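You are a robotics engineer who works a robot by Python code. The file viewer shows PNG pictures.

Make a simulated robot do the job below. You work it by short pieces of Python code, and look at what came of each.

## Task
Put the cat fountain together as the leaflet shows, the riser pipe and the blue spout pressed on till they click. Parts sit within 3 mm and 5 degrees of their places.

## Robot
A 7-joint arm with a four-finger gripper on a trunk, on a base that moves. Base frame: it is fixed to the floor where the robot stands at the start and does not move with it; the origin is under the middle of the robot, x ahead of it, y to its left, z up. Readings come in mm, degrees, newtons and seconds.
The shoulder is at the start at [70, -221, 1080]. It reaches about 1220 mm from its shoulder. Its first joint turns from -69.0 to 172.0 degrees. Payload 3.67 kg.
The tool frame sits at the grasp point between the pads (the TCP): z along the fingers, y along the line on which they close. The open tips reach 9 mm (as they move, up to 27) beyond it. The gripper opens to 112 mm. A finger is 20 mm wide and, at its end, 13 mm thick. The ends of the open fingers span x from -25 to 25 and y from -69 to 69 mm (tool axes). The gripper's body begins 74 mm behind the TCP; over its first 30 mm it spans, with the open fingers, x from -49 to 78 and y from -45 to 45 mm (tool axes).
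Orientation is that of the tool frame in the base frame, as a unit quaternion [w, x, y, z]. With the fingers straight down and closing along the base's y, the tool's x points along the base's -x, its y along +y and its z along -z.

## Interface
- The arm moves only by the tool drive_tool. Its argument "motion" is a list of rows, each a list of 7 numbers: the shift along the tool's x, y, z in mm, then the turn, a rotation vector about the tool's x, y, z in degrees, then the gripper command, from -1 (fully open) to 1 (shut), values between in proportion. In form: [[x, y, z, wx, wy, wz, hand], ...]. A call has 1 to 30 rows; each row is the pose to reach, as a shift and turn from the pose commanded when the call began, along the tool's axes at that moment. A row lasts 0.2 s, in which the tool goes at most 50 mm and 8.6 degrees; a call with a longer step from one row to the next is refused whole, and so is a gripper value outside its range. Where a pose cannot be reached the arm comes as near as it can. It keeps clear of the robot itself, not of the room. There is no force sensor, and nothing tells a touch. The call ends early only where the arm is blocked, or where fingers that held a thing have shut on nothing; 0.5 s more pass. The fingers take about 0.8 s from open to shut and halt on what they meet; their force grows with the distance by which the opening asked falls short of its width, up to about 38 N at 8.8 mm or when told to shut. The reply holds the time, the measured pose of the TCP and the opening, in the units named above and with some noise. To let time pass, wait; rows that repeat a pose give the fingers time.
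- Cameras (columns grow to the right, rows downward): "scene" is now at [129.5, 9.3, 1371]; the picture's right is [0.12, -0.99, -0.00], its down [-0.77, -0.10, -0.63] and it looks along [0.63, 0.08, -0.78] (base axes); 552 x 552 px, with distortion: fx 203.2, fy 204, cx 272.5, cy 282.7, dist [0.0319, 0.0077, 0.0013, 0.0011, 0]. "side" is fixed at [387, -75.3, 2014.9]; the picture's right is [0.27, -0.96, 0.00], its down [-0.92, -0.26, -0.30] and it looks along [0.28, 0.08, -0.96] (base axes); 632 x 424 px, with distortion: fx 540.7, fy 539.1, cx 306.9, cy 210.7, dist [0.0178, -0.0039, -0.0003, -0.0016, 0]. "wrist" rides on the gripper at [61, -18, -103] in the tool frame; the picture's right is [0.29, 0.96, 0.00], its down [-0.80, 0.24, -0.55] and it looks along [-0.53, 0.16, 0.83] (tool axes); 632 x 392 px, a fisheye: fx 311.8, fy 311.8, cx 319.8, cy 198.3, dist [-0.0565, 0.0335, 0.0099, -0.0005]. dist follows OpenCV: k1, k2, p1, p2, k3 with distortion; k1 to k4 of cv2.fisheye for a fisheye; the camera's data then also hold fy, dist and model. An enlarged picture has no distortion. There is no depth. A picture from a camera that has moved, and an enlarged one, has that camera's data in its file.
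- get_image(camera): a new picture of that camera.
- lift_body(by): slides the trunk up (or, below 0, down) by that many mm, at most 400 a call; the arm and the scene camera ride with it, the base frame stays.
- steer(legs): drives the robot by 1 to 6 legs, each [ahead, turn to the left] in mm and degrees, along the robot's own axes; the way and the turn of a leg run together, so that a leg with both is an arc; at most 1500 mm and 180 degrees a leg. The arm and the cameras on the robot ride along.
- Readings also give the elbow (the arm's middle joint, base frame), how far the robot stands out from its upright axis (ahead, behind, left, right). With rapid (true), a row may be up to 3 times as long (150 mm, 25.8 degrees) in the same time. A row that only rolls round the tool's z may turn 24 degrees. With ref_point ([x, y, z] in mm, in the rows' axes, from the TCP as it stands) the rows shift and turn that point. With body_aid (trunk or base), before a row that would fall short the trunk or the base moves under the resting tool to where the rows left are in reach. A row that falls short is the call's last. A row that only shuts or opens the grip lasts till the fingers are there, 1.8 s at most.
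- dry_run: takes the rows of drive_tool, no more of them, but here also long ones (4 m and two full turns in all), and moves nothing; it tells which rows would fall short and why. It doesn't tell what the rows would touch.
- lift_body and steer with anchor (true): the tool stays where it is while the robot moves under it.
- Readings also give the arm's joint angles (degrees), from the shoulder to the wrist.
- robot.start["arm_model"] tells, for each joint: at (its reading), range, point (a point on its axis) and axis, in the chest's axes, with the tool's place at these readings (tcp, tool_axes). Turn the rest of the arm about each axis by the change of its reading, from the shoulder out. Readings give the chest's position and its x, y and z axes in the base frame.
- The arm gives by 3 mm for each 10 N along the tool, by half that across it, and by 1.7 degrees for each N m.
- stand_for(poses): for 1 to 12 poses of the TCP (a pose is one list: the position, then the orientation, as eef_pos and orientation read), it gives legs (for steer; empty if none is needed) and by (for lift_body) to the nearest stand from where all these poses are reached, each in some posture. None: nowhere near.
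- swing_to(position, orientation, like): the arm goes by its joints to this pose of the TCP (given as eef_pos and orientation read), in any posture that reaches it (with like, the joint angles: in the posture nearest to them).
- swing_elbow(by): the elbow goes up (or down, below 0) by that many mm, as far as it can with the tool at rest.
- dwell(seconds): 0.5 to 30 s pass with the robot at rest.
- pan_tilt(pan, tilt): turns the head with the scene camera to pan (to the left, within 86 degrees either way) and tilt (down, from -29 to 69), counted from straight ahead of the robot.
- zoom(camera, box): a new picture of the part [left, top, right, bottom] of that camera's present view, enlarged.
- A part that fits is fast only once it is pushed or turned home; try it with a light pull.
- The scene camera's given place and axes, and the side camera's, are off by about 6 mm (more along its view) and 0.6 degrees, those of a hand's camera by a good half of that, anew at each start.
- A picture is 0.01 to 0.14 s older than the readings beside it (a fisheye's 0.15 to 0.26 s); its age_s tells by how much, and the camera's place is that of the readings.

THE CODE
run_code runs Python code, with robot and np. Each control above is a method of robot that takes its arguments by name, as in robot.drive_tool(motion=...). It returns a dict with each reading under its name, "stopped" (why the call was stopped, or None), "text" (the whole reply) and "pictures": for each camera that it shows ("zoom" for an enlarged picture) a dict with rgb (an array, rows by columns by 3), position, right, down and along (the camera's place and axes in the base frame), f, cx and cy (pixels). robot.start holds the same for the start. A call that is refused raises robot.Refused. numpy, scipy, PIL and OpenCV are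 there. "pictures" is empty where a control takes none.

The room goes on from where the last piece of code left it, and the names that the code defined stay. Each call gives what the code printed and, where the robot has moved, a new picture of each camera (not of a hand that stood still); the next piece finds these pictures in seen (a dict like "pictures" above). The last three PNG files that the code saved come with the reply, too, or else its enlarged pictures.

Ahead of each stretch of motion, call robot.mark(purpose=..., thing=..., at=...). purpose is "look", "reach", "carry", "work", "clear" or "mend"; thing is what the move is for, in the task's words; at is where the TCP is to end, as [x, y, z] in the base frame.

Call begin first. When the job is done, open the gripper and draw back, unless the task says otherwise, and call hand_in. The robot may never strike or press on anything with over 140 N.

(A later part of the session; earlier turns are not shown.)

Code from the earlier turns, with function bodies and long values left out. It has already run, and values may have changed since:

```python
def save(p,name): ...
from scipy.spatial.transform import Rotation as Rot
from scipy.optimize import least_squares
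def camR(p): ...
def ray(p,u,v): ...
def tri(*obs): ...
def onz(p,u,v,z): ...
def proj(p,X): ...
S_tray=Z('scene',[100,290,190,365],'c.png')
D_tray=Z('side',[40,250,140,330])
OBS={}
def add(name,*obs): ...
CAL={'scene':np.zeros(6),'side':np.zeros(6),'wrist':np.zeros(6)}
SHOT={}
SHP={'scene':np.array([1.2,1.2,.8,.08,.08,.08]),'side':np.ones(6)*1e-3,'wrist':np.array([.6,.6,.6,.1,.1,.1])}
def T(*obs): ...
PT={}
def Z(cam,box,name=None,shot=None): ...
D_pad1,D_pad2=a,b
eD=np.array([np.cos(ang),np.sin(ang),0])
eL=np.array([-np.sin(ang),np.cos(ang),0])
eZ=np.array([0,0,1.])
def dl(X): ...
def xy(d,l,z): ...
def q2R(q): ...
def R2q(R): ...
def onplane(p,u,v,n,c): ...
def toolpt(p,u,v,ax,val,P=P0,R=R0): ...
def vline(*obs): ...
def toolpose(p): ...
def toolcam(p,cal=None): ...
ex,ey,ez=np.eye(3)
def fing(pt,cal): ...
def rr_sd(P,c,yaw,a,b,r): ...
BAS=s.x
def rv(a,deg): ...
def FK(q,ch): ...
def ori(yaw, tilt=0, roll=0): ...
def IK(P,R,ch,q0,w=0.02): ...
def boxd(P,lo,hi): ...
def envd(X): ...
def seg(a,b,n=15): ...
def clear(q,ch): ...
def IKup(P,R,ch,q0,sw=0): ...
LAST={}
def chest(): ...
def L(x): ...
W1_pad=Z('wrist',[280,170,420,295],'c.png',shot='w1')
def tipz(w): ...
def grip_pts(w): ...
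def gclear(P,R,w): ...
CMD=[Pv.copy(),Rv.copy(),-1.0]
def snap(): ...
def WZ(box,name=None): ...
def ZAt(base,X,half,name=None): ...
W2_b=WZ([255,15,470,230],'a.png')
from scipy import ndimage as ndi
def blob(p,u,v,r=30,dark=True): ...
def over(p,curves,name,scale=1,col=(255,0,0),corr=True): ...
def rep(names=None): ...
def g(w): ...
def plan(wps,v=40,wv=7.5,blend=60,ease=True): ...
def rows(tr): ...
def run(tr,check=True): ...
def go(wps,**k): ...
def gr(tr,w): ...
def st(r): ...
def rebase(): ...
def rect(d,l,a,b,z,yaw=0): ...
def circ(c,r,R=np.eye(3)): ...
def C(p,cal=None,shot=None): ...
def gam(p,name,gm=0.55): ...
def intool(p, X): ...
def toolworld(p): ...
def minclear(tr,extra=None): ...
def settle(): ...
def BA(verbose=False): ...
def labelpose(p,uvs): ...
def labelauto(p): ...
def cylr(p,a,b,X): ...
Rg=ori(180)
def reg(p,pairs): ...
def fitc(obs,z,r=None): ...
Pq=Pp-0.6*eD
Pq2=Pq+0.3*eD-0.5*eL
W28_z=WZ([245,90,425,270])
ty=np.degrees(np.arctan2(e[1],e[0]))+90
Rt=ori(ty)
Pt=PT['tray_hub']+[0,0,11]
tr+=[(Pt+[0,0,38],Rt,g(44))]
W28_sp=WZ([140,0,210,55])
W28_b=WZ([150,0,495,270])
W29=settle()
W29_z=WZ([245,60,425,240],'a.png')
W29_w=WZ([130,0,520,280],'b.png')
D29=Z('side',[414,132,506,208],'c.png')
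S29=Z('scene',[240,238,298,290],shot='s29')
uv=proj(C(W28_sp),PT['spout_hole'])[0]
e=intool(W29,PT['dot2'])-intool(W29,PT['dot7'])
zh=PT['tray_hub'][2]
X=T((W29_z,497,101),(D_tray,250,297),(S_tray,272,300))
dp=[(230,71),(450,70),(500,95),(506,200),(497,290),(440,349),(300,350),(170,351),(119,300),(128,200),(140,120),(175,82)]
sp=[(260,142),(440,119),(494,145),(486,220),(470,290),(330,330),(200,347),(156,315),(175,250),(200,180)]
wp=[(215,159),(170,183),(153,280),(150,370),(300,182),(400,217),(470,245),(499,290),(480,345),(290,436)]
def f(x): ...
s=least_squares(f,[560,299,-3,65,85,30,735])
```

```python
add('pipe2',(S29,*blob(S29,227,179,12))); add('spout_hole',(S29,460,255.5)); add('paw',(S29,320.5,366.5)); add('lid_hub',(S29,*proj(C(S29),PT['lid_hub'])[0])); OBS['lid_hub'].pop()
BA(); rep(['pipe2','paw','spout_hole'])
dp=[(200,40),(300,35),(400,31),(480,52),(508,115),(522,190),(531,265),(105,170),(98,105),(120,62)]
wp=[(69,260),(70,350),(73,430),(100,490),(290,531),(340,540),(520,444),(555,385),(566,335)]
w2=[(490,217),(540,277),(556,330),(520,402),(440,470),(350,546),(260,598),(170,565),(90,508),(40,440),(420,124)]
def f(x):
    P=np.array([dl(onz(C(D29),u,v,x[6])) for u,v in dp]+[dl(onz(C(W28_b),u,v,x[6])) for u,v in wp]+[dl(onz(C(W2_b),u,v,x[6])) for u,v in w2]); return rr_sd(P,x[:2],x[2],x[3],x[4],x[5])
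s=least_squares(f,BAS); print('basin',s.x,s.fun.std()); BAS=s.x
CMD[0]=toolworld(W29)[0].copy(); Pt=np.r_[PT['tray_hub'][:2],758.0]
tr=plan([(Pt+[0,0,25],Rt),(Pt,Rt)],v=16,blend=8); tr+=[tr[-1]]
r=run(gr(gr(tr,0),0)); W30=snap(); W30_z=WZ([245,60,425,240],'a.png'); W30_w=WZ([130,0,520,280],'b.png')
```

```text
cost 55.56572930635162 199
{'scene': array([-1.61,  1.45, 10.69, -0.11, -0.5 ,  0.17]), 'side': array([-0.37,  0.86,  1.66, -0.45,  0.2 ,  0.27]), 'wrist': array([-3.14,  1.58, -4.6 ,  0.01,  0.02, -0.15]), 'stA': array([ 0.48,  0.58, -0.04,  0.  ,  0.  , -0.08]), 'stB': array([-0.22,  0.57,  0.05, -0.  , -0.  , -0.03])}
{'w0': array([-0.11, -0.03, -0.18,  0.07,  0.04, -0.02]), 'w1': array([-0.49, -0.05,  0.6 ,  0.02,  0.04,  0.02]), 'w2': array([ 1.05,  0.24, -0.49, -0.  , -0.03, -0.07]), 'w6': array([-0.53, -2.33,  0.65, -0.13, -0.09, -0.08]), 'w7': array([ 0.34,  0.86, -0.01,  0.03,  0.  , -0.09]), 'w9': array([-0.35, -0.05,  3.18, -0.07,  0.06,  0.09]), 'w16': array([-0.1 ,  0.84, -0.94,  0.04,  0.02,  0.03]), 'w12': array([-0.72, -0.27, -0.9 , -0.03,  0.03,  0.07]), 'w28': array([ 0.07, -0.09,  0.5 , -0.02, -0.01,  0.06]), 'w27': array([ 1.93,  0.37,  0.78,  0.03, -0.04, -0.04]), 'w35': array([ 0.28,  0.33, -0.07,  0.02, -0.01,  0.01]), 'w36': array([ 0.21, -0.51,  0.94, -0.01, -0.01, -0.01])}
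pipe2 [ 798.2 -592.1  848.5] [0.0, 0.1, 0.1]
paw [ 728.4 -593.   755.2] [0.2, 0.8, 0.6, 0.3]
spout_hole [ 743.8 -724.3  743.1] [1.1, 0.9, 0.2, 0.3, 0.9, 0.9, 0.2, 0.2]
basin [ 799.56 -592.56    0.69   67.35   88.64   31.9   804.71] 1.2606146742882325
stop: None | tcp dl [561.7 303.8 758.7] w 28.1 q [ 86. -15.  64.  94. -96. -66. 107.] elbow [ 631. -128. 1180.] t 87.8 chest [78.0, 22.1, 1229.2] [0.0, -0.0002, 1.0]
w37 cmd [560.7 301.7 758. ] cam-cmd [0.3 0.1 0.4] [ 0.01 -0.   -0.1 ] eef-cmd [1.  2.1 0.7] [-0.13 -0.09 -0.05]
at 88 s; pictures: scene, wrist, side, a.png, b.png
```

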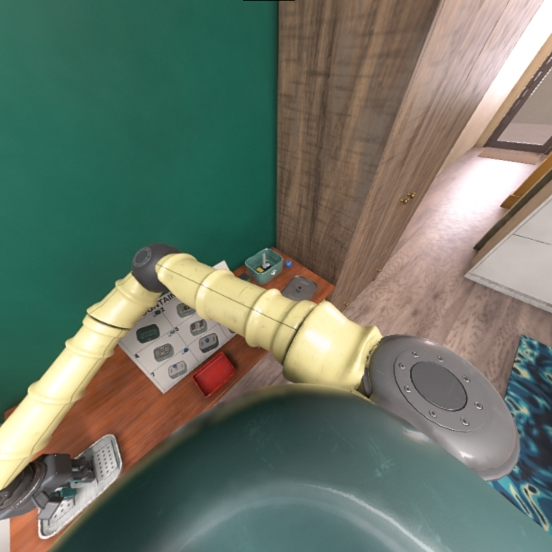

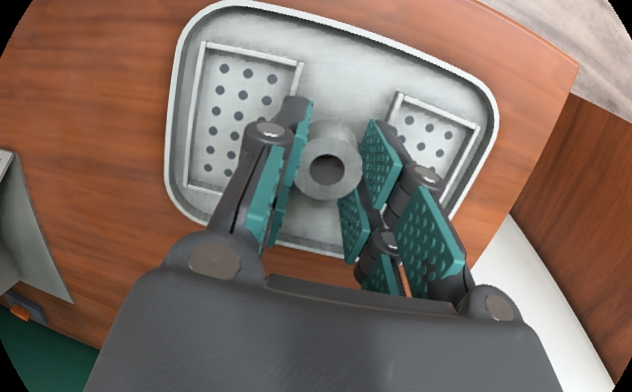

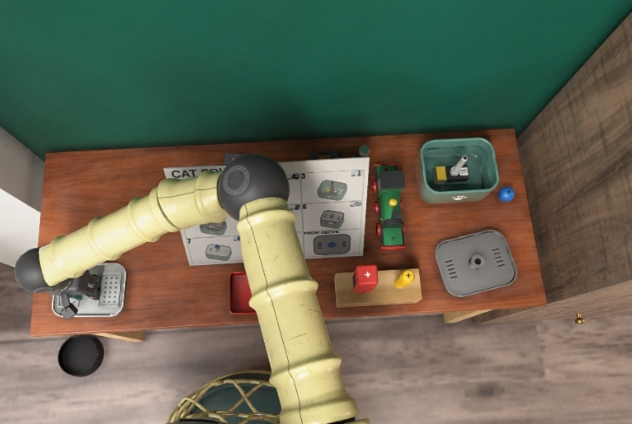

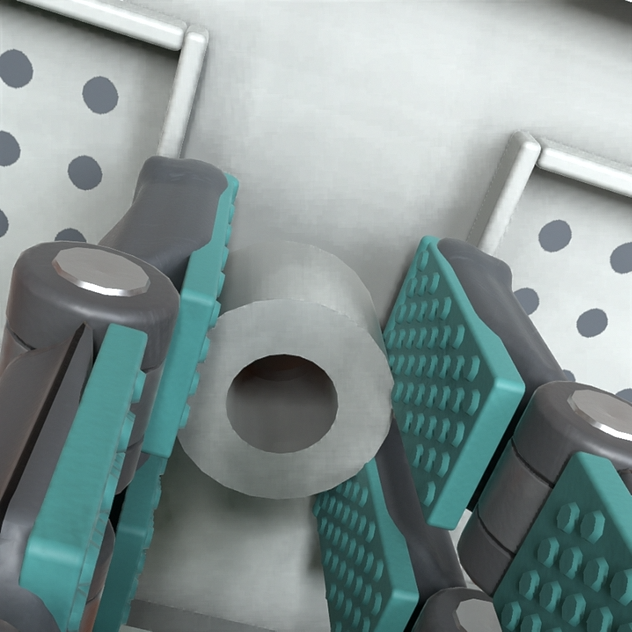

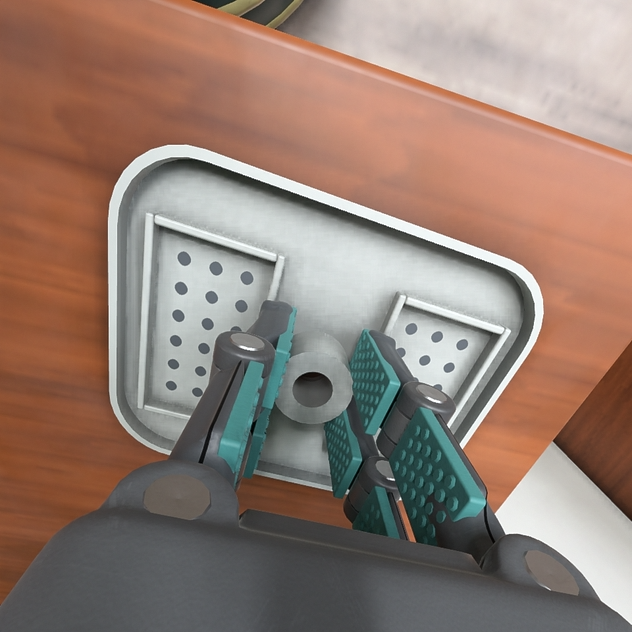

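```python
DOTS=np.array([[x,s*y,0] for s in (-1,1) for y in (35,47,59) for x in (-28,-16.8,-5.6,5.6,16.8,28)])
def dotfit(q,X0,R0,tol=6,free=True,model=DOTS):
    gimg=ndi.gaussian_filter(np.asarray(q['rgb']).astype(float)[...,1],.7); X=model@R0.T+X0; uv=proj(q,X)
    sc=np.linalg.norm(uv[0]-uv[1]); bg=ndi.grey_closing(gimg,size=int(sc*.9)|1); m=gimg<0.78*bg; lab,n=ndi.label(m)
    cs=np.array(ndi.center_of_mass(m,lab,range(1,n+1)))[:,::-1]; ar=ndi.sum(m,lab,range(1,n+1)); I=[];U=[]
    for i,p in enumerate(uv):
        a=proj(q,X[i]+R0[:,0]*2.3)[0]-p; b=proj(q,X[i]+R0[:,1]*2.3)[0]-p; A=np.pi*abs(a[0]*b[1]-a[1]*b[0])
        j=np.argmin(np.linalg.norm(cs-p,axis=1))
        if np.linalg.norm(cs[j]-p)<tol and .75<ar[j]/A<1.45: I.append(i);U.append(cs[j])
    U=np.array(U); f=lambda x:np.r_[(proj(q,model[I]@(R0@Rot.from_rotvec(np.radians(x[3:])).as_matrix()).T+x[:3])-U).ravel(),x[3:5]*(0.05 if free else 100)]
    s=least_squares(f,np.r_[X0,0,0,0],loss='soft_l1',f_scale=.5); print('dots',len(I),'rms',round(float(s.fun.std()),2)); return s.x
print(dotfit(toolcam(W30_w),np.array([0,0,35.]),np.eye(3),10),onplane(toolcam(W30_z),282.3,403.5,ez,12.5))
robot.mark(purpose='carry',thing='filter tray',at=L(xy(798.5,-592.3,810)))
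r=run([(Pt+[0,0,z],Rt,1.0) for z in (4,12,22,28)]); W31=snap(); W31_w=WZ([130,0,520,280]); xt=dotfit(toolcam(W31_w),np.array([0,0,35.]),np.eye(3),10); print(xt)
traypts=np.array([[a*64,b*85,37] for a in np.linspace(-1,1,5) for b in np.linspace(-1,1,7)])
Rq=ori(180.1+xt[5]); Pq=np.r_[PT['pipe2'][:2],892]-Rq@np.r_[xt[:2],0]; print(dl(Pq))
tr=plan([(xy(560,295,870),Rt),(xy(575,-150,1022),Rq),(xy(625,-460,1022),Rq),(Pq+[0,0,55],Rq),(Pq+[0,0,3],Rq)],v=42,blend=50); tr+=[(Pq,Rq,1.0)]
print(len(tr),minclear(tr,traypts),robot.dry_run(motion=rows(tr)[:30])['text'])
```

```text
dots 19 rms 0.08
[-0.41  0.24 36.84 -0.07 -0.24 -0.19] [ 0.62  0.08 12.5 ]
stop: None | tcp dl [562.7 301.6 784.4] w 28.1 q [ 88. -14.  66.  96. -94. -67. 107.] elbow [ 636. -137. 1198.] t 89.0 chest [78.4, 22.6, 1230.9] [0.0003, 0.0001, 1.0]
w38 cmd [560.7 301.7 786. ] cam-cmd [ 3.6 -0.5 -1. ] [ 0.02 -0.11 -0.13] eef-cmd [ 2.  -0.1 -1.6] [-0.13 -0.09 -0.05]
dots 19 rms 0.08
[-0.42  0.25 36.85 -0.04 -0.21 -0.19]
[ 797.81 -592.35  892.  ]
30 {'wall': 68, 'cab': 131, 'leaf': 55, 'drv': 38, 'w_wall': 87, 'w_cab': 171, 'w_leaf': 216, 'w_drv': 255} every row is in reach
at 89 s; pictures: scene, wrist, side, 308_zoom.png
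```

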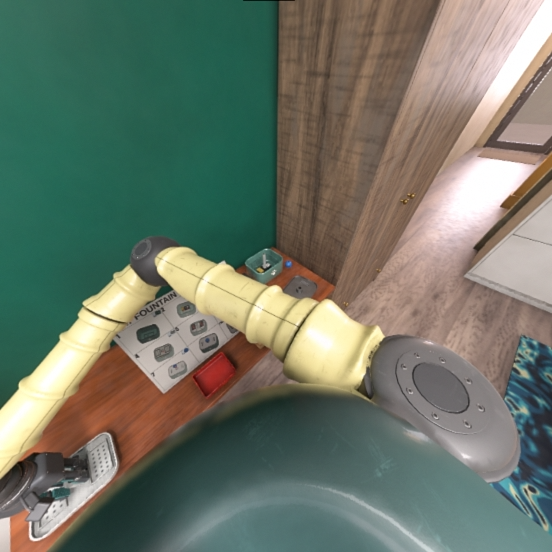

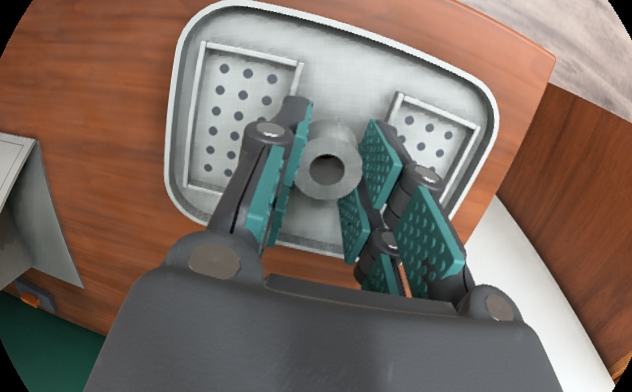

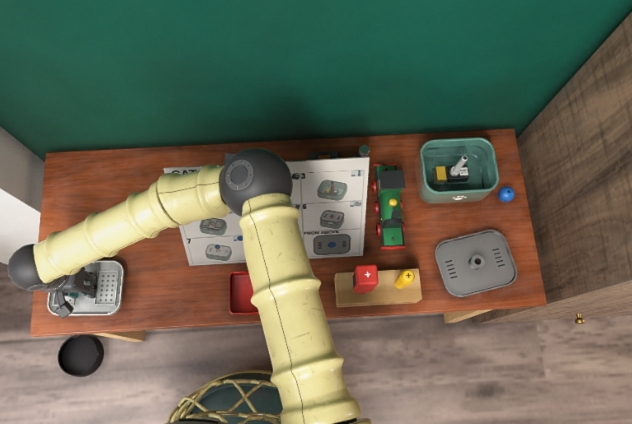

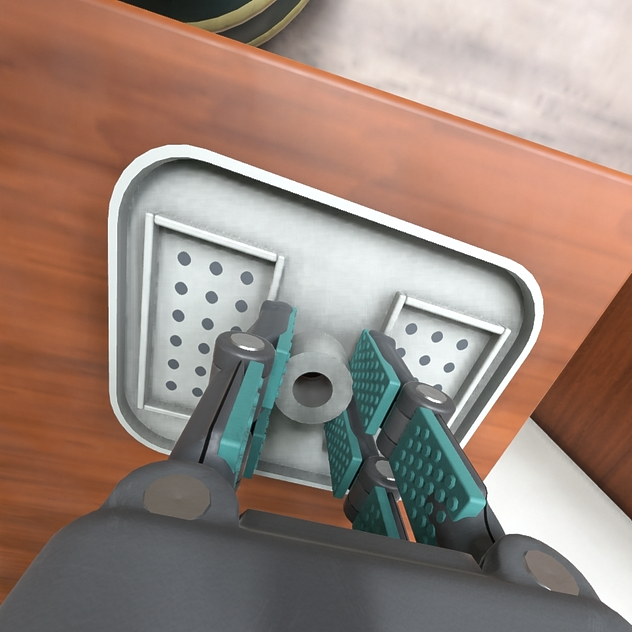

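```python
Pq=Pq+[0,0,4]
tr=plan([(xy(560,295,870),Rt),(xy(575,-150,1022),Rq),(xy(625,-460,1022),Rq),(Pq+[0,0,55],Rq),(Pq+[0,0,3],Rq)],v=42,blend=50); tr+=[(Pq,Rq,1.0)]
r=run(tr); W32=settle(); W32_w=WZ([130,0,520,280],'a.png'); xt=dotfit(toolcam(W32_w),xt[:3],np.eye(3),10); print(xt); W32_z=WZ([285,130,370,215],'b.png'); D32=Z('side',[420,110,520,200],'c.png'); S32=Z('scene',[235,225,300,290],shot='s32')
```

```text
stop: None | tcp dl [ 801.5 -589.2  894.1] w 28.1 q [101.  60.  62.  88. -83. -71.  18.] elbow [ 357. -699. 1267.] t 96.1 chest [78.5, 21.0, 1229.7] [0.0005, -0.0008, 1.0]
stop: None | tcp dl [ 801.5 -589.2  894. ] w 28.1 q [101.  60.  62.  88. -83. -71.  18.] elbow [ 357. -699. 1267.] t 96.6 chest [78.6, 21.1, 1229.7] [0.0005, -0.0007, 1.0]
w39 cmd [ 797.8 -592.4  896. ] cam-cmd [ 2.   2.6 -1. ] [0.29 0.01 0.16] eef-cmd [ 3.7  3.1 -2. ] [ 0.23 -0.04  0.25]
dots 19 rms 0.07
[-0.48  0.25 36.85 -0.08 -0.14 -0.2 ]
at 97 s; pictures: scene, wrist, side, a.png, b.png, c.png
```

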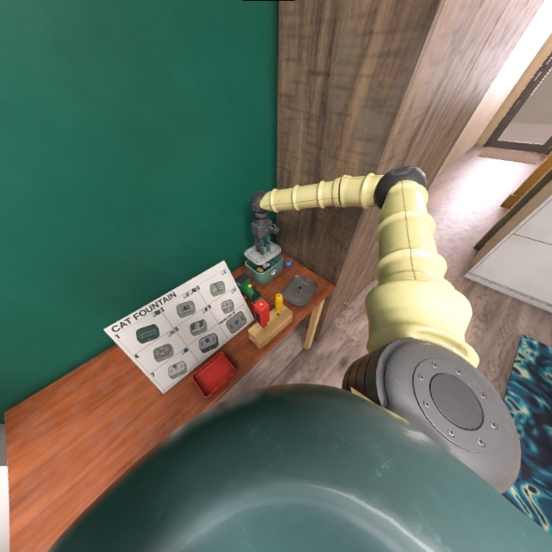

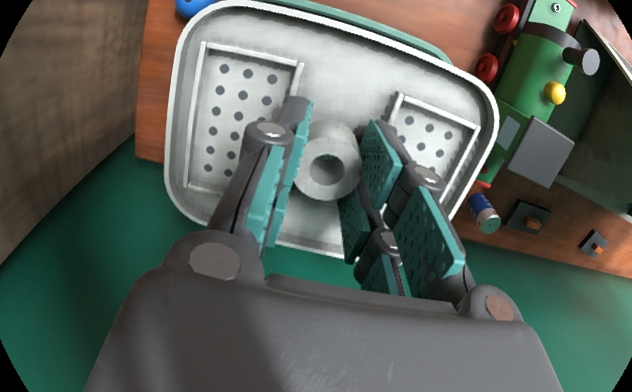

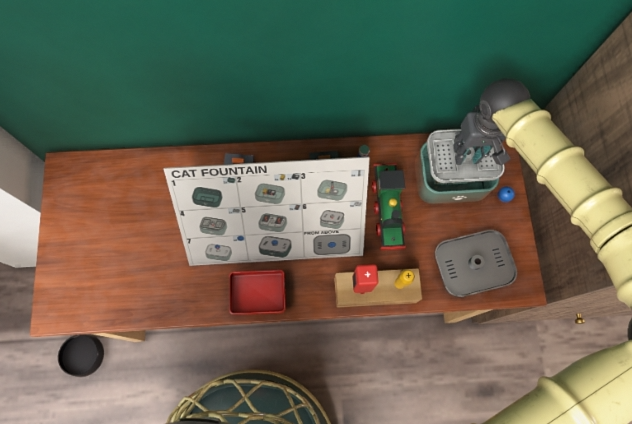

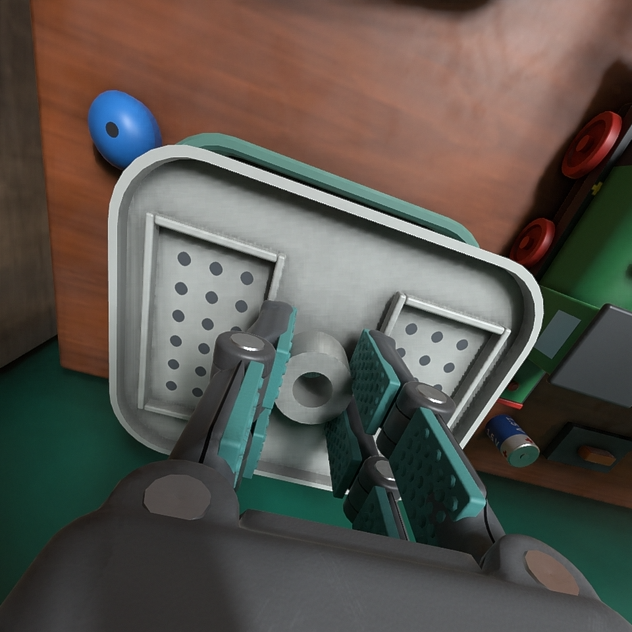

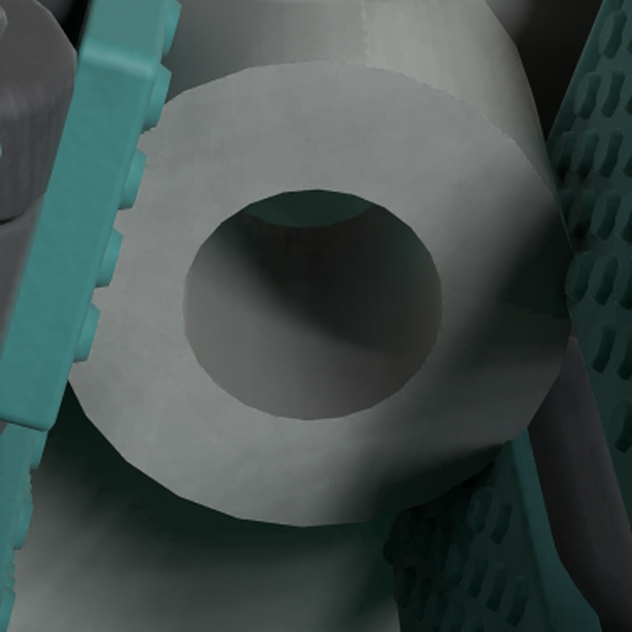

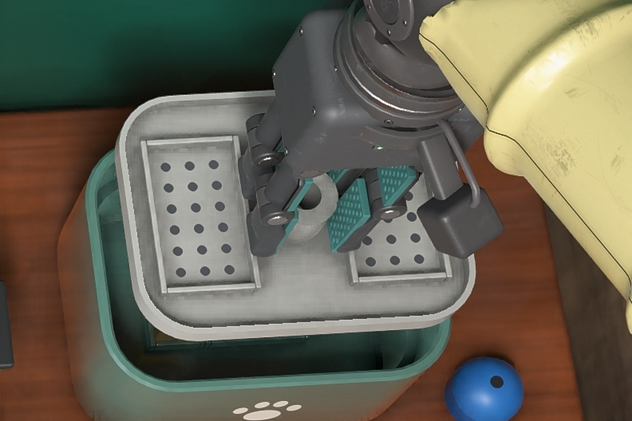

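```python
def locate(W,obs):
    k=W['shot']
    def f(x):
        sh={k:x}; return np.concatenate([x/SHP['wrist']/1.5]+[(proj(C(p,CAL,sh),X)[0]-uv)/2 for p,X,uv in obs])
    s=least_squares(f,np.zeros(6)); SHOT[k]=s.x; print('shot',s.x,'res',s.fun[6:]*2); return toolworld(W)
a=ZAt(W32,PT['spout_hole'],30) if False else WZ([165,0,225,40]); save(a,'a.png'); b=ZAt(W32,PT['batt'],30,'b.png'); c=WZ([530,0,585,40],'c.png')
print([proj(C(p),PT[n])[0] for p,n in ((a,'spout_hole'),(b,'batt'),(c,'whistle'))])
Pw,Rw=toolworld(W32); X0=Pw+Rw@xt[:3]; print(dl(X0))
x=dotfit(C(D32),X0,Rw,9,free=False); o=C(D32)['position']; print(dl(x[:3]),x[3:],dl(o+(x[:3]-o)*(X0[2]-o[2])/(x[2]-o[2])))
```

```text
[array([231.74,  89.62]), array([288.02, 301.85]), array([275.48, 250.36])]
[ 800.31 -589.34  858.13]
dots 24 rms 0.08
[ 800.97 -590.1   856.06] [-0.    0.   -0.17] [ 800.15 -589.39  858.13]
at 97 s; pictures: a.png, b.png, c.png
```

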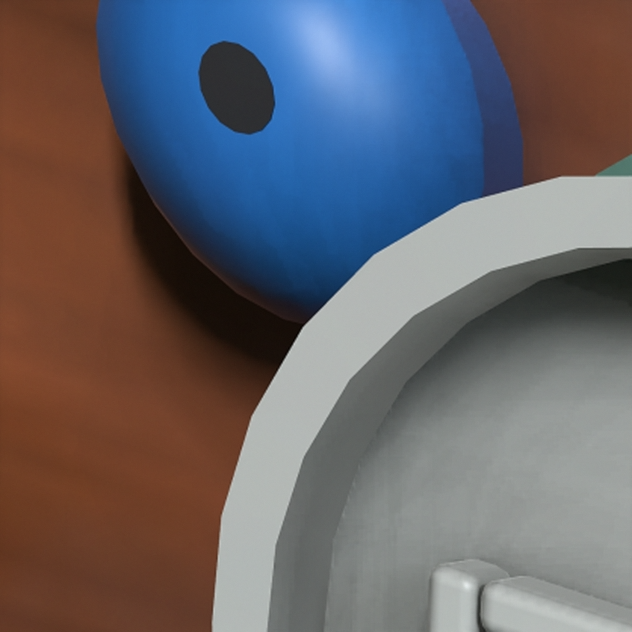

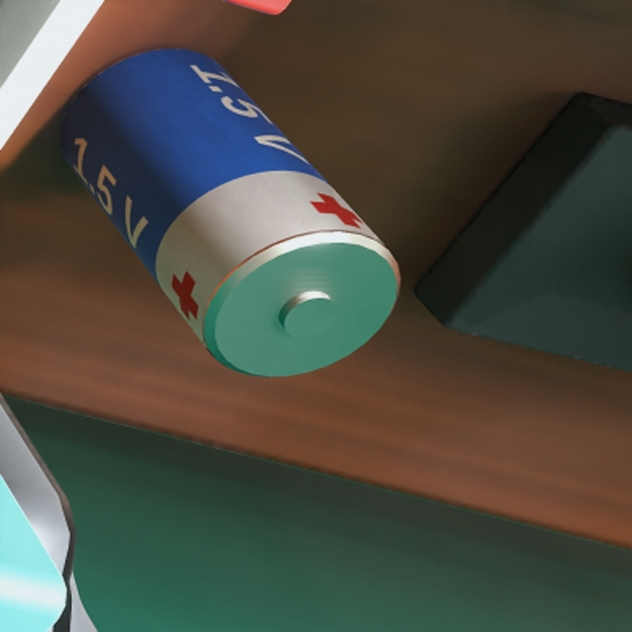

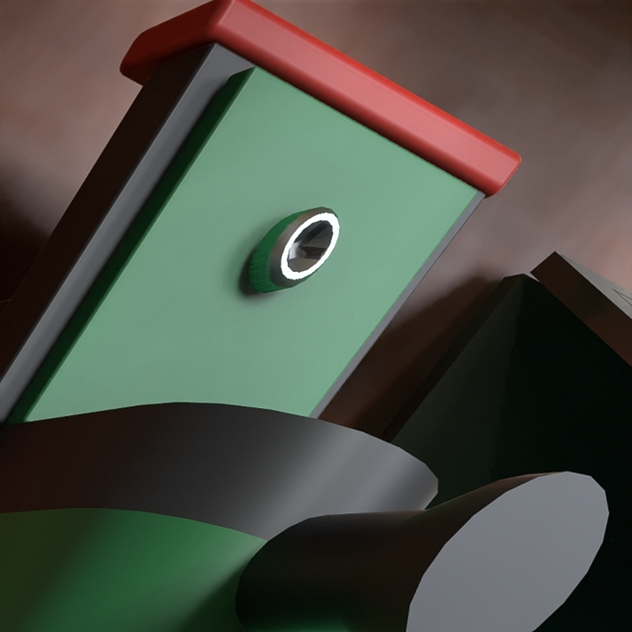

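```python
add('spout_hole',(a,*blob(a,237,88,70))); add('batt',(b,309,318)); add('whistle',(c,310,245))
for p in (a,b,c): p['sig']=2.5
BA(); rep(['pipe2','batt','whistle','spout_hole'])
Pw,Rw=toolworld(W32); X1=Pw+Rw@xt[:3]; x=dotfit(C(D32),X1,Rw,9,free=False); o=C(D32)['position']; X2=o+(x[:3]-o)*(X1[2]-o[2])/(x[2]-o[2]); print(dl(X1),dl(X2))
sh=PT['pipe2']-(X1+X2)/2; sh[2]=0; print(dl(sh))
CMD[0]=Pw.copy(); Pq=Pw+sh; Rq=rv(eD,-.25)@rv(eZ,-.2)@Rq
r=run([(Pq-[0,0,z],Rq,1.0) for z in (.5,1.5,3.5,6,9,12,14)]); W33=snap(); W33_z=WZ([285,130,370,215]); gam(W33_z,'b.png',.6); W33_w=WZ([130,0,520,280]); print(dotfit(toolcam(W33_w),xt[:3],np.eye(3),10))
```

```text
cost 59.754315836238035 205
{'scene': array([-1.53,  1.45, 10.54, -0.1 , -0.5 ,  0.16]), 'side': array([-0.51,  1.48,  1.55, -0.42,  0.2 ,  0.27]), 'wrist': array([-3.15,  1.6 , -4.67,  0.01,  0.01, -0.17]), 'stA': array([ 0.52,  0.84, -0.02,  0.  ,  0.  , -0.09]), 'stB': array([-0.47,  0.73,  0.14, -0.  , -0.01, -0.04])}
{'w0': array([-0.1 ,  0.01, -0.07,  0.09,  0.03, -0.02]), 'w1': array([-0.5 ,  0.03,  0.96,  0.05,  0.03,  0.01]), 'w2': array([ 1.02,  0.09,  0.02,  0.06, -0.06, -0.05]), 'w6': array([-0.6 , -2.19,  1.09, -0.13, -0.08, -0.11]), 'w7': array([ 0.17,  0.98,  0.44,  0.03,  0.  , -0.09]), 'w9': array([-0.61,  0.16,  3.47, -0.06,  0.05,  0.06]), 'w16': array([-0.07,  0.88, -0.83,  0.04,  0.02,  0.03]), 'w12': array([-0.89, -0.1 , -0.7 , -0.02,  0.03,  0.07]), 'w28': array([ 0.1 , -0.01,  0.6 , -0.02, -0.01,  0.07]), 'w27': array([ 1.89,  0.38,  0.8 ,  0.03, -0.04, -0.04]), 'w35': array([ 0.17,  0.34,  0.05,  0.02, -0.  , -0.  ]), 'w36': array([ 0.24, -0.49,  1.03, -0.01, -0.01, -0.01]), 'w39': array([ 0.27, -0.43, -1.45, -0.1 , -0.01,  0.04])}
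pipe2 [ 798.1 -592.1  848.7] [0.1, 0.1, 0.2]
batt [ 868.  -373.1  765.3] [0.7, 0.6, 0.2, 1.7]
whistle [ 635.5 -422.8  759.4] [0.6, 0.4, 0.6]
spout_hole [ 743.6 -724.1  743.6] [1.1, 1.0, 0.2, 0.3, 1.0, 0.9, 0.2, 0.3, 0.6]
dots 24 rms 0.09
[ 800.36 -590.03  856.62] [ 800.73 -589.92  856.62]
[-2.41 -2.11  0.  ]
stop: None | tcp dl [ 797.7 -592.7  880.4] w 28.1 q [100.  60.  62.  88. -84. -71.  18.] elbow [ 357. -699. 1257.] t 98.2 chest [78.4, 21.5, 1229.1] [0.0005, -0.0007, 1.0]
w40 cmd [ 797.5 -592.5  879.5] cam-cmd [-0.6  0.2  0.8] [ 0.12 -0.06  0.07] eef-cmd [ 0.2 -0.1  0.9] [ 0.14  0.02 -0.02]
dots 19 rms 0.06
[-0.48  0.21 36.79 -0.05 -0.11 -0.21]
at 98 s; pictures: scene, wrist, side, b.png
```

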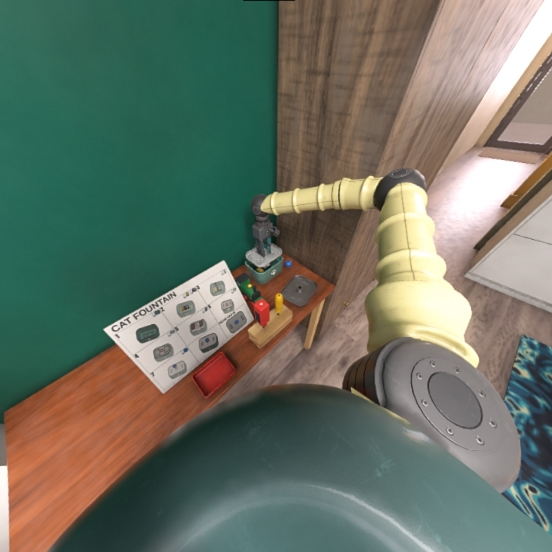

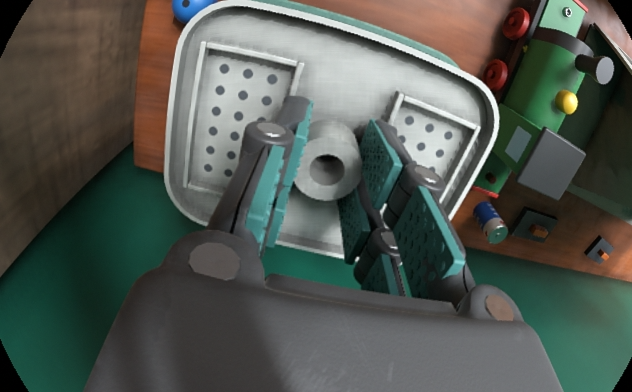

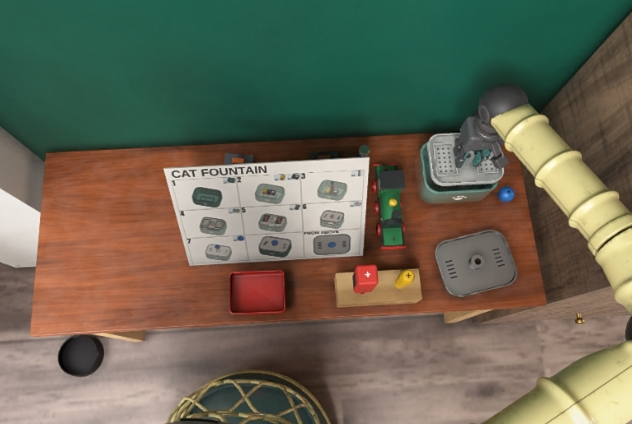

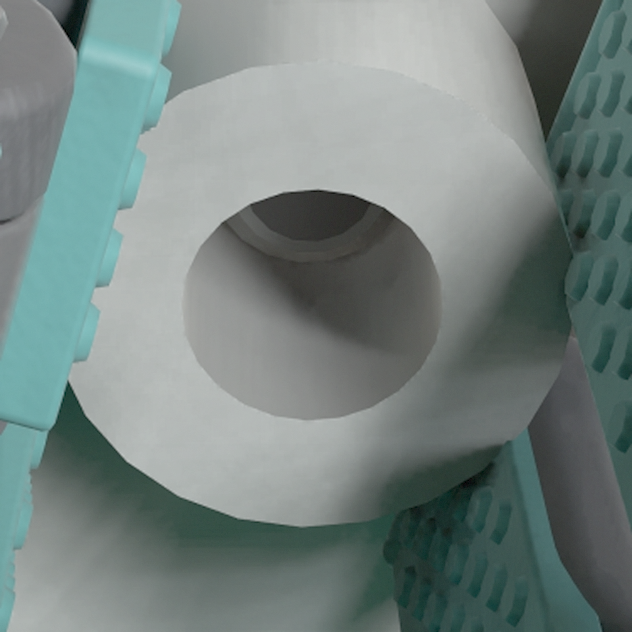

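```python
Pq=Pq+0.4*eD
def at(P,z): return np.r_[P[:2],z]
r=run([(at(Pq,z),Rq,1.0) for z in (874,864,854,848,844,841,838,836)]); W34=snap(); W34_w=WZ([130,0,520,280],'a.png'); print(dotfit(toolcam(W34_w),xt[:3],np.eye(3),10)); D34=Z('side',[414,132,506,208],'b.png')
print('ledge',dl(onplane(C(D29),260,79,eD,799+65.5)),dl(onplane(C(D29),260,91,eD,799+61)),dl(onplane(C(S29),160,229,eD,799+65.5)))
```

```text
stop: None | tcp dl [ 797.9 -593.5  834.3] w 28.1 q [ 97.  59.  60.  86. -85. -66.  18.] elbow [ 367. -692. 1245.] t 100.1 chest [78.5, 21.3, 1229.0] [0.0006, -0.0009, 1.0]
w41 cmd [ 797.9 -592.5  836. ] cam-cmd [ 0.2 -0.7 -1.1] [ 0.18 -0.14  0.15] eef-cmd [ 0.  -1.  -1.7] [ 0.1  -0.21  0.09]
dots 19 rms 0.07
[-0.45  0.2  36.79  0.01  0.09 -0.22]
ledge [ 864.5  -588.09  763.65] [ 860.   -588.31  760.4 ] [ 864.5  -596.72  768.19]
at 100 s; pictures: scene, wrist, side, a.png, b.png
```

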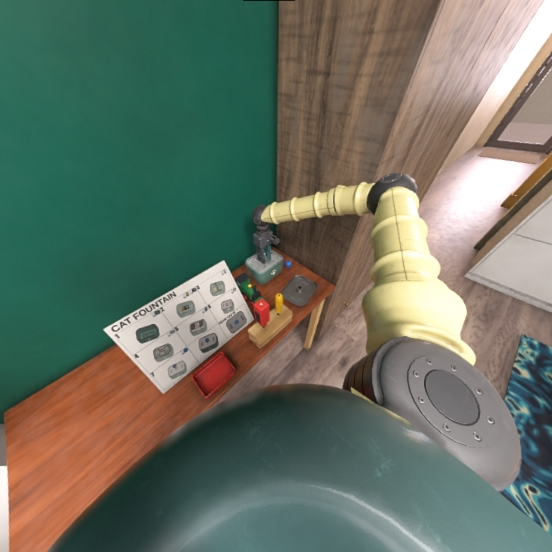

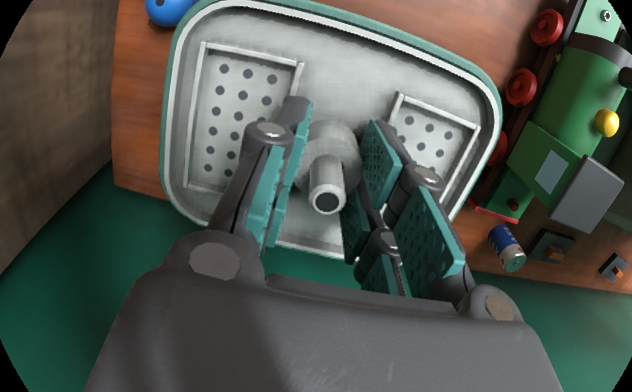

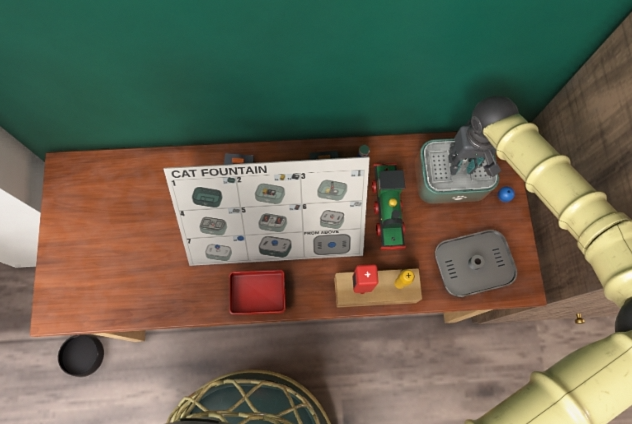

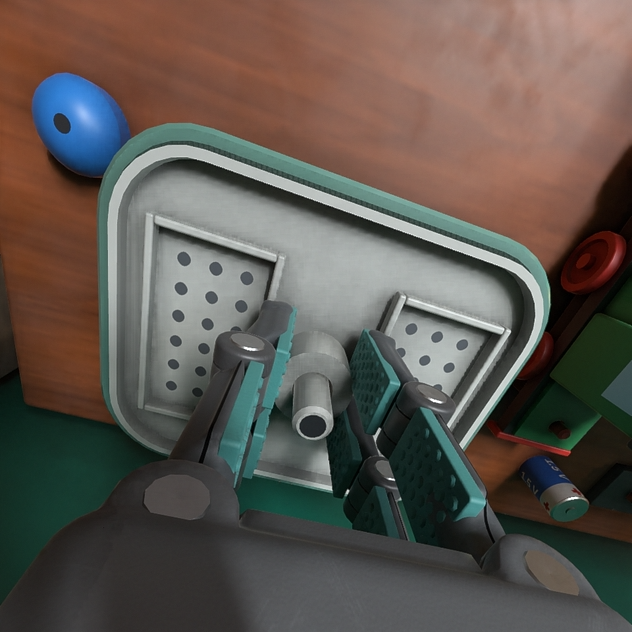

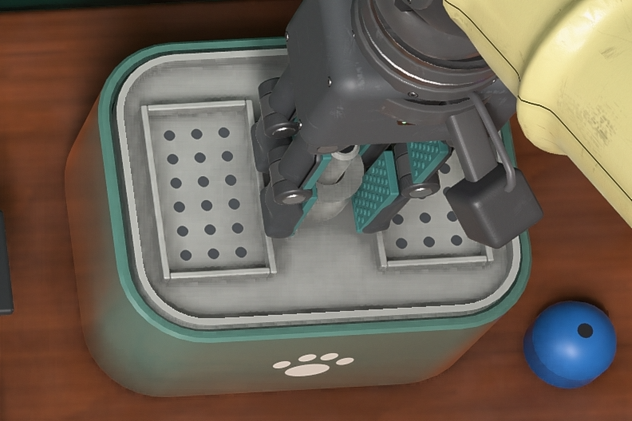

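```python
Pq=Pq+0.4*eL
r=run([(at(Pq,z),Rq,1.0) for z in (831,824,817,812,808.5,806,805)]); W35=snap(); W35_w=WZ([130,0,520,280],'a.png'); print(dotfit(toolcam(W35_w),xt[:3],np.eye(3),10)); D35=Z('side',[414,132,506,208],'b.png')
```

```text
stop: None | tcp dl [ 798.  -592.   807.6] w 28.1 q [ 94.  58.  61.  85. -85. -64.  18.] elbow [ 373. -689. 1234.] t 101.7 chest [78.1, 21.9, 1230.0] [0.0003, -0.0007, 1.0]
w42 cmd [ 797.9 -592.1  805. ] cam-cmd [-0.4 -0.2  3. ] [ 0.28 -0.23  0.07] eef-cmd [0.1 0.1 2.6] [ 0.23 -0.11  0.21]
dots 18 rms 0.07
[-0.47  0.19 36.82 -0.    0.18 -0.21]
at 102 s; pictures: scene, wrist, side, a.png, b.png
```

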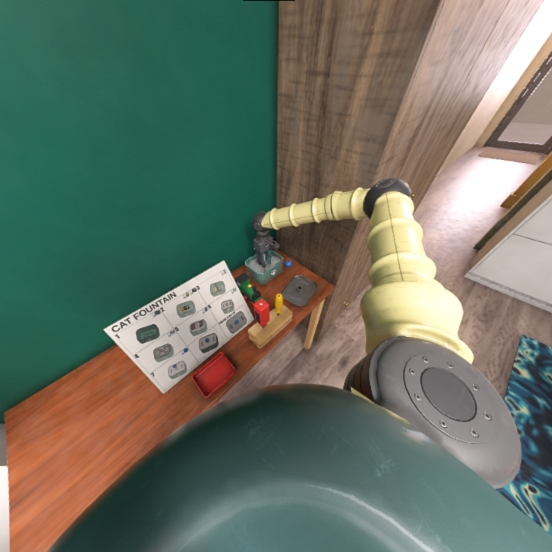

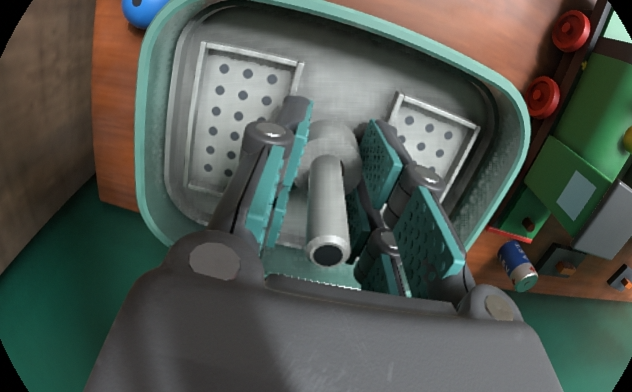

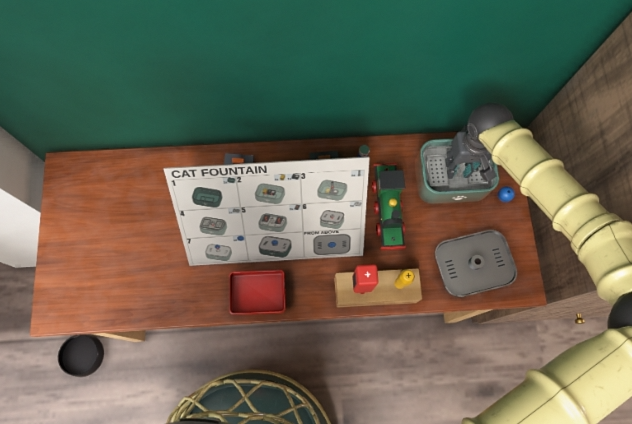

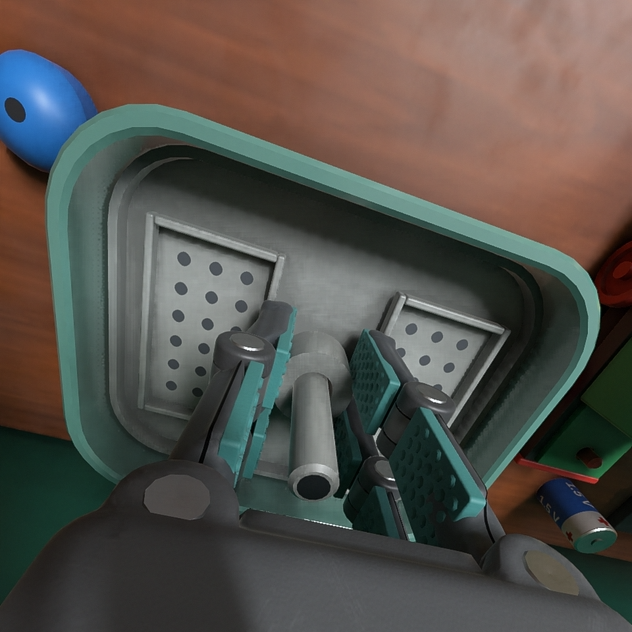

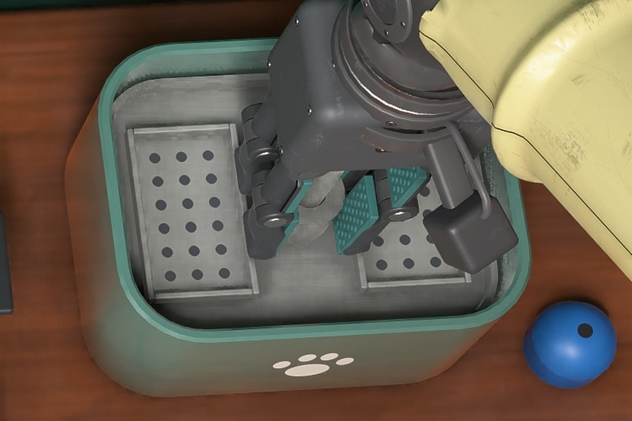

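```python
robot.mark(purpose='clear',thing='filter tray',at=L(at(Pq,900)))
tr=gr([(at(Pq,807),Rq,1.0)],42); tr+=[(at(Pq,z),Rq,g(42)) for z in (815,835,862,886,900)]
r=run(tr); W36=settle(); W36_w=WZ([160,0,490,260],'a.png'); D36=Z('side',[414,132,506,208]); W36_p=WZ([490,185,625,275]); gam(W36_p,'b.png',.6)
print(dl(dotfit(C(W36_w),xy(798.5,-592.3,771),ori(180),10)[:3]),dotfit(C(W36_w),xy(798.5,-592.3,771),ori(180),10)[3:])
for D in (D35,D36): x=dotfit(C(D),xy(798.5,-592.3,771),ori(180),9,free=False); print(dl(x[:3]),x[3:])
print('stand base',dl(onz(C(W1_pad),295,178,722)))
for uv in [(138,159),(481,185)]: print('pad1',dl(onz(C(D_pad1),*uv,727)))
for uv in [(224,213),(365,223),(362,259),(220,249)]: print('tab1',dl(onz(C(D_pad1),*uv,740)))
for uv in [(262,365),(411,427),(461,362),(311,302)]: print('pad2',dl(onz(C(W1_pad),*uv,727)))
rep(['pad2BR','pad2BL'])
ch=chest(); qn=np.array(LAST['joint angles'])
Pv,Rv=xy(825,-510,940),ori(90)
for sw in (5,):
    q,e=IKup(Pv,Rv,ch,np.array([125,20,-10,90,0,-35,60.]),sw); print(sw,np.round(q),e)
    for t in np.linspace(0,1,9):
        qq=qn+(q-qn)*t; P,R,pts,_=FK(qq,ch); print('  ',np.round(dl(P)),np.round(dl(R[:,2]),2),np.round(dl(pts[3])),gclear(P,R,42),{k:v for k,v in clear(qq,ch).items() if v[0]<80})
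```

```text
stop: None | tcp dl [ 792.5 -590.8  898.2] w 42.2 q [101.  61.  62.  89. -84. -72.  19.] elbow [ 348. -701. 1266.] t 103.8 chest [78.2, 21.5, 1227.2] [0.0004, -0.0007, 1.0]
stop: None | tcp dl [ 794.1 -591.4  898.7] w 42.2 q [101.  61.  62.  89. -84. -72.  19.] elbow [ 349. -701. 1264.] t 104.3 chest [78.3, 21.5, 1227.3] [0.0005, -0.0007, 1.0]
w43 cmd [ 797.9 -592.1  900. ] cam-cmd [-3.9  0.1 -1.1] [ 0.14 -0.04  0.11] eef-cmd [-3.8  0.7 -1.3] [ 0.16  0.13 -0.02]
dots 26 rms 0.07
dots 26 rms 0.07
[ 799.16 -592.91  771.47] [ 0.14 -0.21 -0.03]
dots 22 rms 0.09
[ 798.61 -592.8   769.82] [-0.   0.   0.1]
dots 33 rms 0.08
[ 798.66 -592.76  769.81] [-0.   -0.    0.09]
stand base [ 798.38 -348.01  722.  ]
pad1 [893.57 -21.47 727.  ]
pad1 [883.38 -94.42 727.  ]
tab1 [874.64 -41.16 740.  ]
tab1 [870.66 -70.78 740.  ]
tab1 [862.55 -69.95 740.  ]
tab1 [866.53 -40.16 740.  ]
pad2 [ 883.53 -311.11  727.  ]
pad2 [ 882.54 -235.37  727.  ]
pad2 [ 840.89 -239.01  727.  ]
pad2 [ 844.33 -311.72  727.  ]
pad2BR [ 884.  -310.6  726.7] [0.8, 1.9]
pad2BL [ 882.8 -235.5  726.7] [0.9, 2.5]
5 [128.   9. -13.  91.   7. -38.  63.] 0.0009259593313193889
   [ 794. -592.  899.] [ 0. -0. -1.] [ 348. -702. 1266.] {'wall': 88, 'cab': 170, 'leaf': 196, 'drv': 232} {'cab': (77, 'fore')}
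   [ 793. -518.  872.] [-0.09  0.09 -0.99] [ 395. -675. 1289.] {'wall': 80, 'cab': 230, 'leaf': 128, 'drv': 195} {'wall': (63, 'fore')}
   [ 786. -463.  854.] [-0.17  0.16 -0.97] [ 435. -642. 1316.] {'wall': 73, 'cab': 272, 'leaf': 79, 'drv': 174} {'wall': (52, 'fore')}
   [ 777. -428.  842.] [-0.23  0.2  -0.95] [ 470. -605. 1347.] {'wall': 69, 'cab': 298, 'leaf': 53, 'drv': 167} {'wall': (48, 'fore'), 'leaf': (64, 'wrist')}
   [ 772. -413.  838.] [-0.25  0.22 -0.94] [ 497. -564. 1381.] {'wall': 67, 'cab': 309, 'leaf': 48, 'drv': 166} {'wall': (47, 'fore'), 'leaf': (52, 'wrist')}
   [ 773. -415.  843.] [-0.25  0.21 -0.95] [ 518. -519. 1416.] {'wall': 65, 'cab': 306, 'leaf': 40, 'drv': 174} {'wall': (47, 'fore'), 'leaf': (52, 'wrist')}
   [ 783. -434.  859.] [-0.2   0.17 -0.96] [ 531. -471. 1451.] {'wall': 62, 'cab': 293, 'leaf': 34, 'drv': 185} {'wall': (47, 'fore'), 'leaf': (64, 'wrist')}
   [ 801. -467.  889.] [-0.12  0.1  -0.99] [ 537. -421. 1486.] {'wall': 60, 'cab': 275, 'leaf': 59, 'drv': 203} {'wall': (48, 'fore')}
   [ 825. -510.  940.] [-0. -0. -1.] [ 535. -368. 1519.] {'wall': 59, 'cab': 249, 'leaf': 107, 'drv': 234} {'wall': (50, 'fore')}
at 104 s; pictures: scene, wrist, side, a.png, b.png
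```

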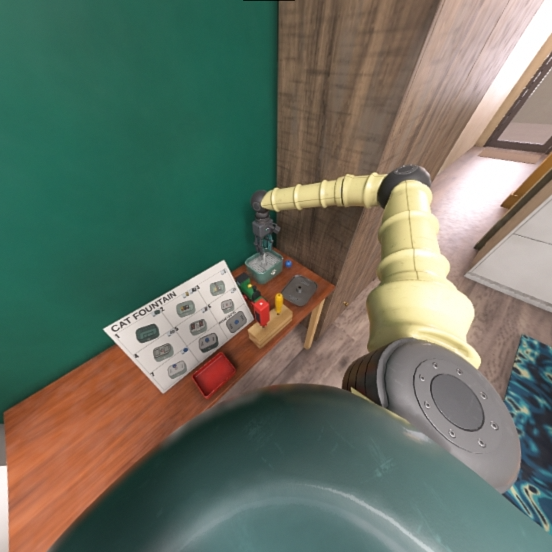

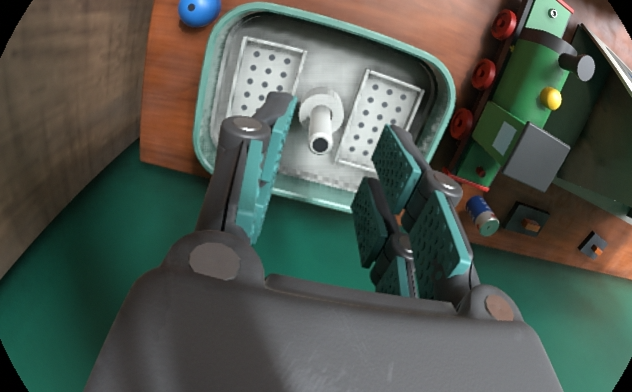

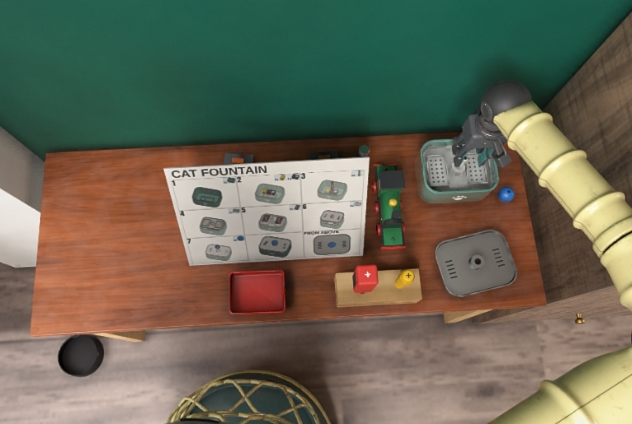

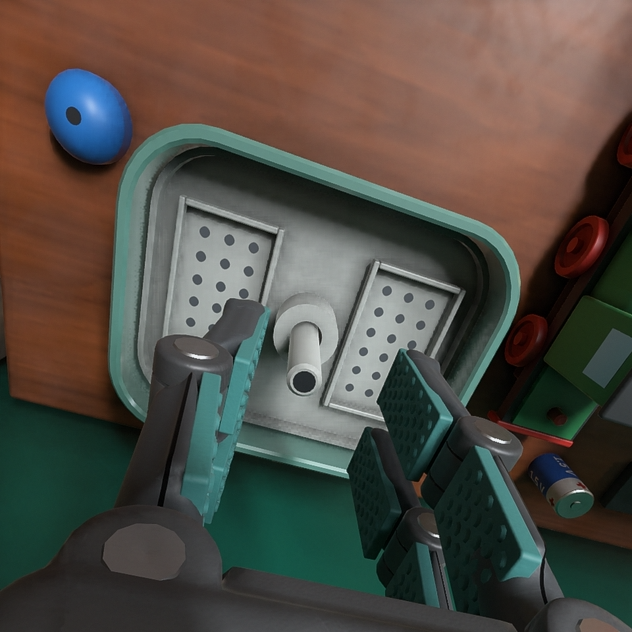

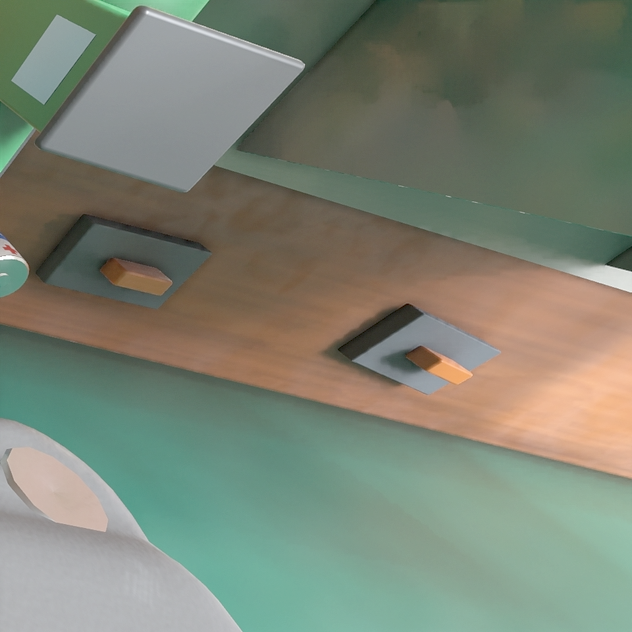

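```python
robot.mark(purpose='reach',thing='filter pad',at=L(xy(863,-274,758)))
r=robot.swing_elbow(by=235); st(r); print(r['text']); W37=snap()
```

```text
stop: None | tcp dl [ 793.2 -591.4  898.5] w 42.2 q [127.  24.  -5.  89. -18. -36. -15.] elbow [ 496. -494. 1486.] t 107.3 chest [78.4, 19.9, 1228.9] [0.0004, -0.001, 1.0]
clock: 107.3
eef_pos: [942.3, -301.8, 898.5]
orientation: [0.0, -0.162, 0.987, -0.001]
gripper_width: 42.2
joint angles: [127.2, 24.3, -5.2, 88.8, -17.6, -36.4, -15.0]
elbow: [629.8, -305.6, 1486.5]
trunk travel left (down, up): [-678.0, 162.0]
robot x, y, heading: [78.0, 23.6, 12.3]
stands out: [838.0, 280.0, 300.0, 550.0]
chest position: [78.4, 19.9, 1228.9]
chest axes: [[0.9772, 0.2123, -0.0002], [-0.2123, 0.9772, 0.001], [0.0004, -0.001, 1.0]]
head pan, tilt: [-37.9, 48.1]
w44 cmd [ 797.9 -592.1  900. ] cam-cmd [-2.6  1.5 -2.9] [-0.    0.04  0.11] eef-cmd [-4.7  0.7 -1.5] [ 0.14  0.02 -0.02]
at 107 s; pictures: scene, wrist, side
```

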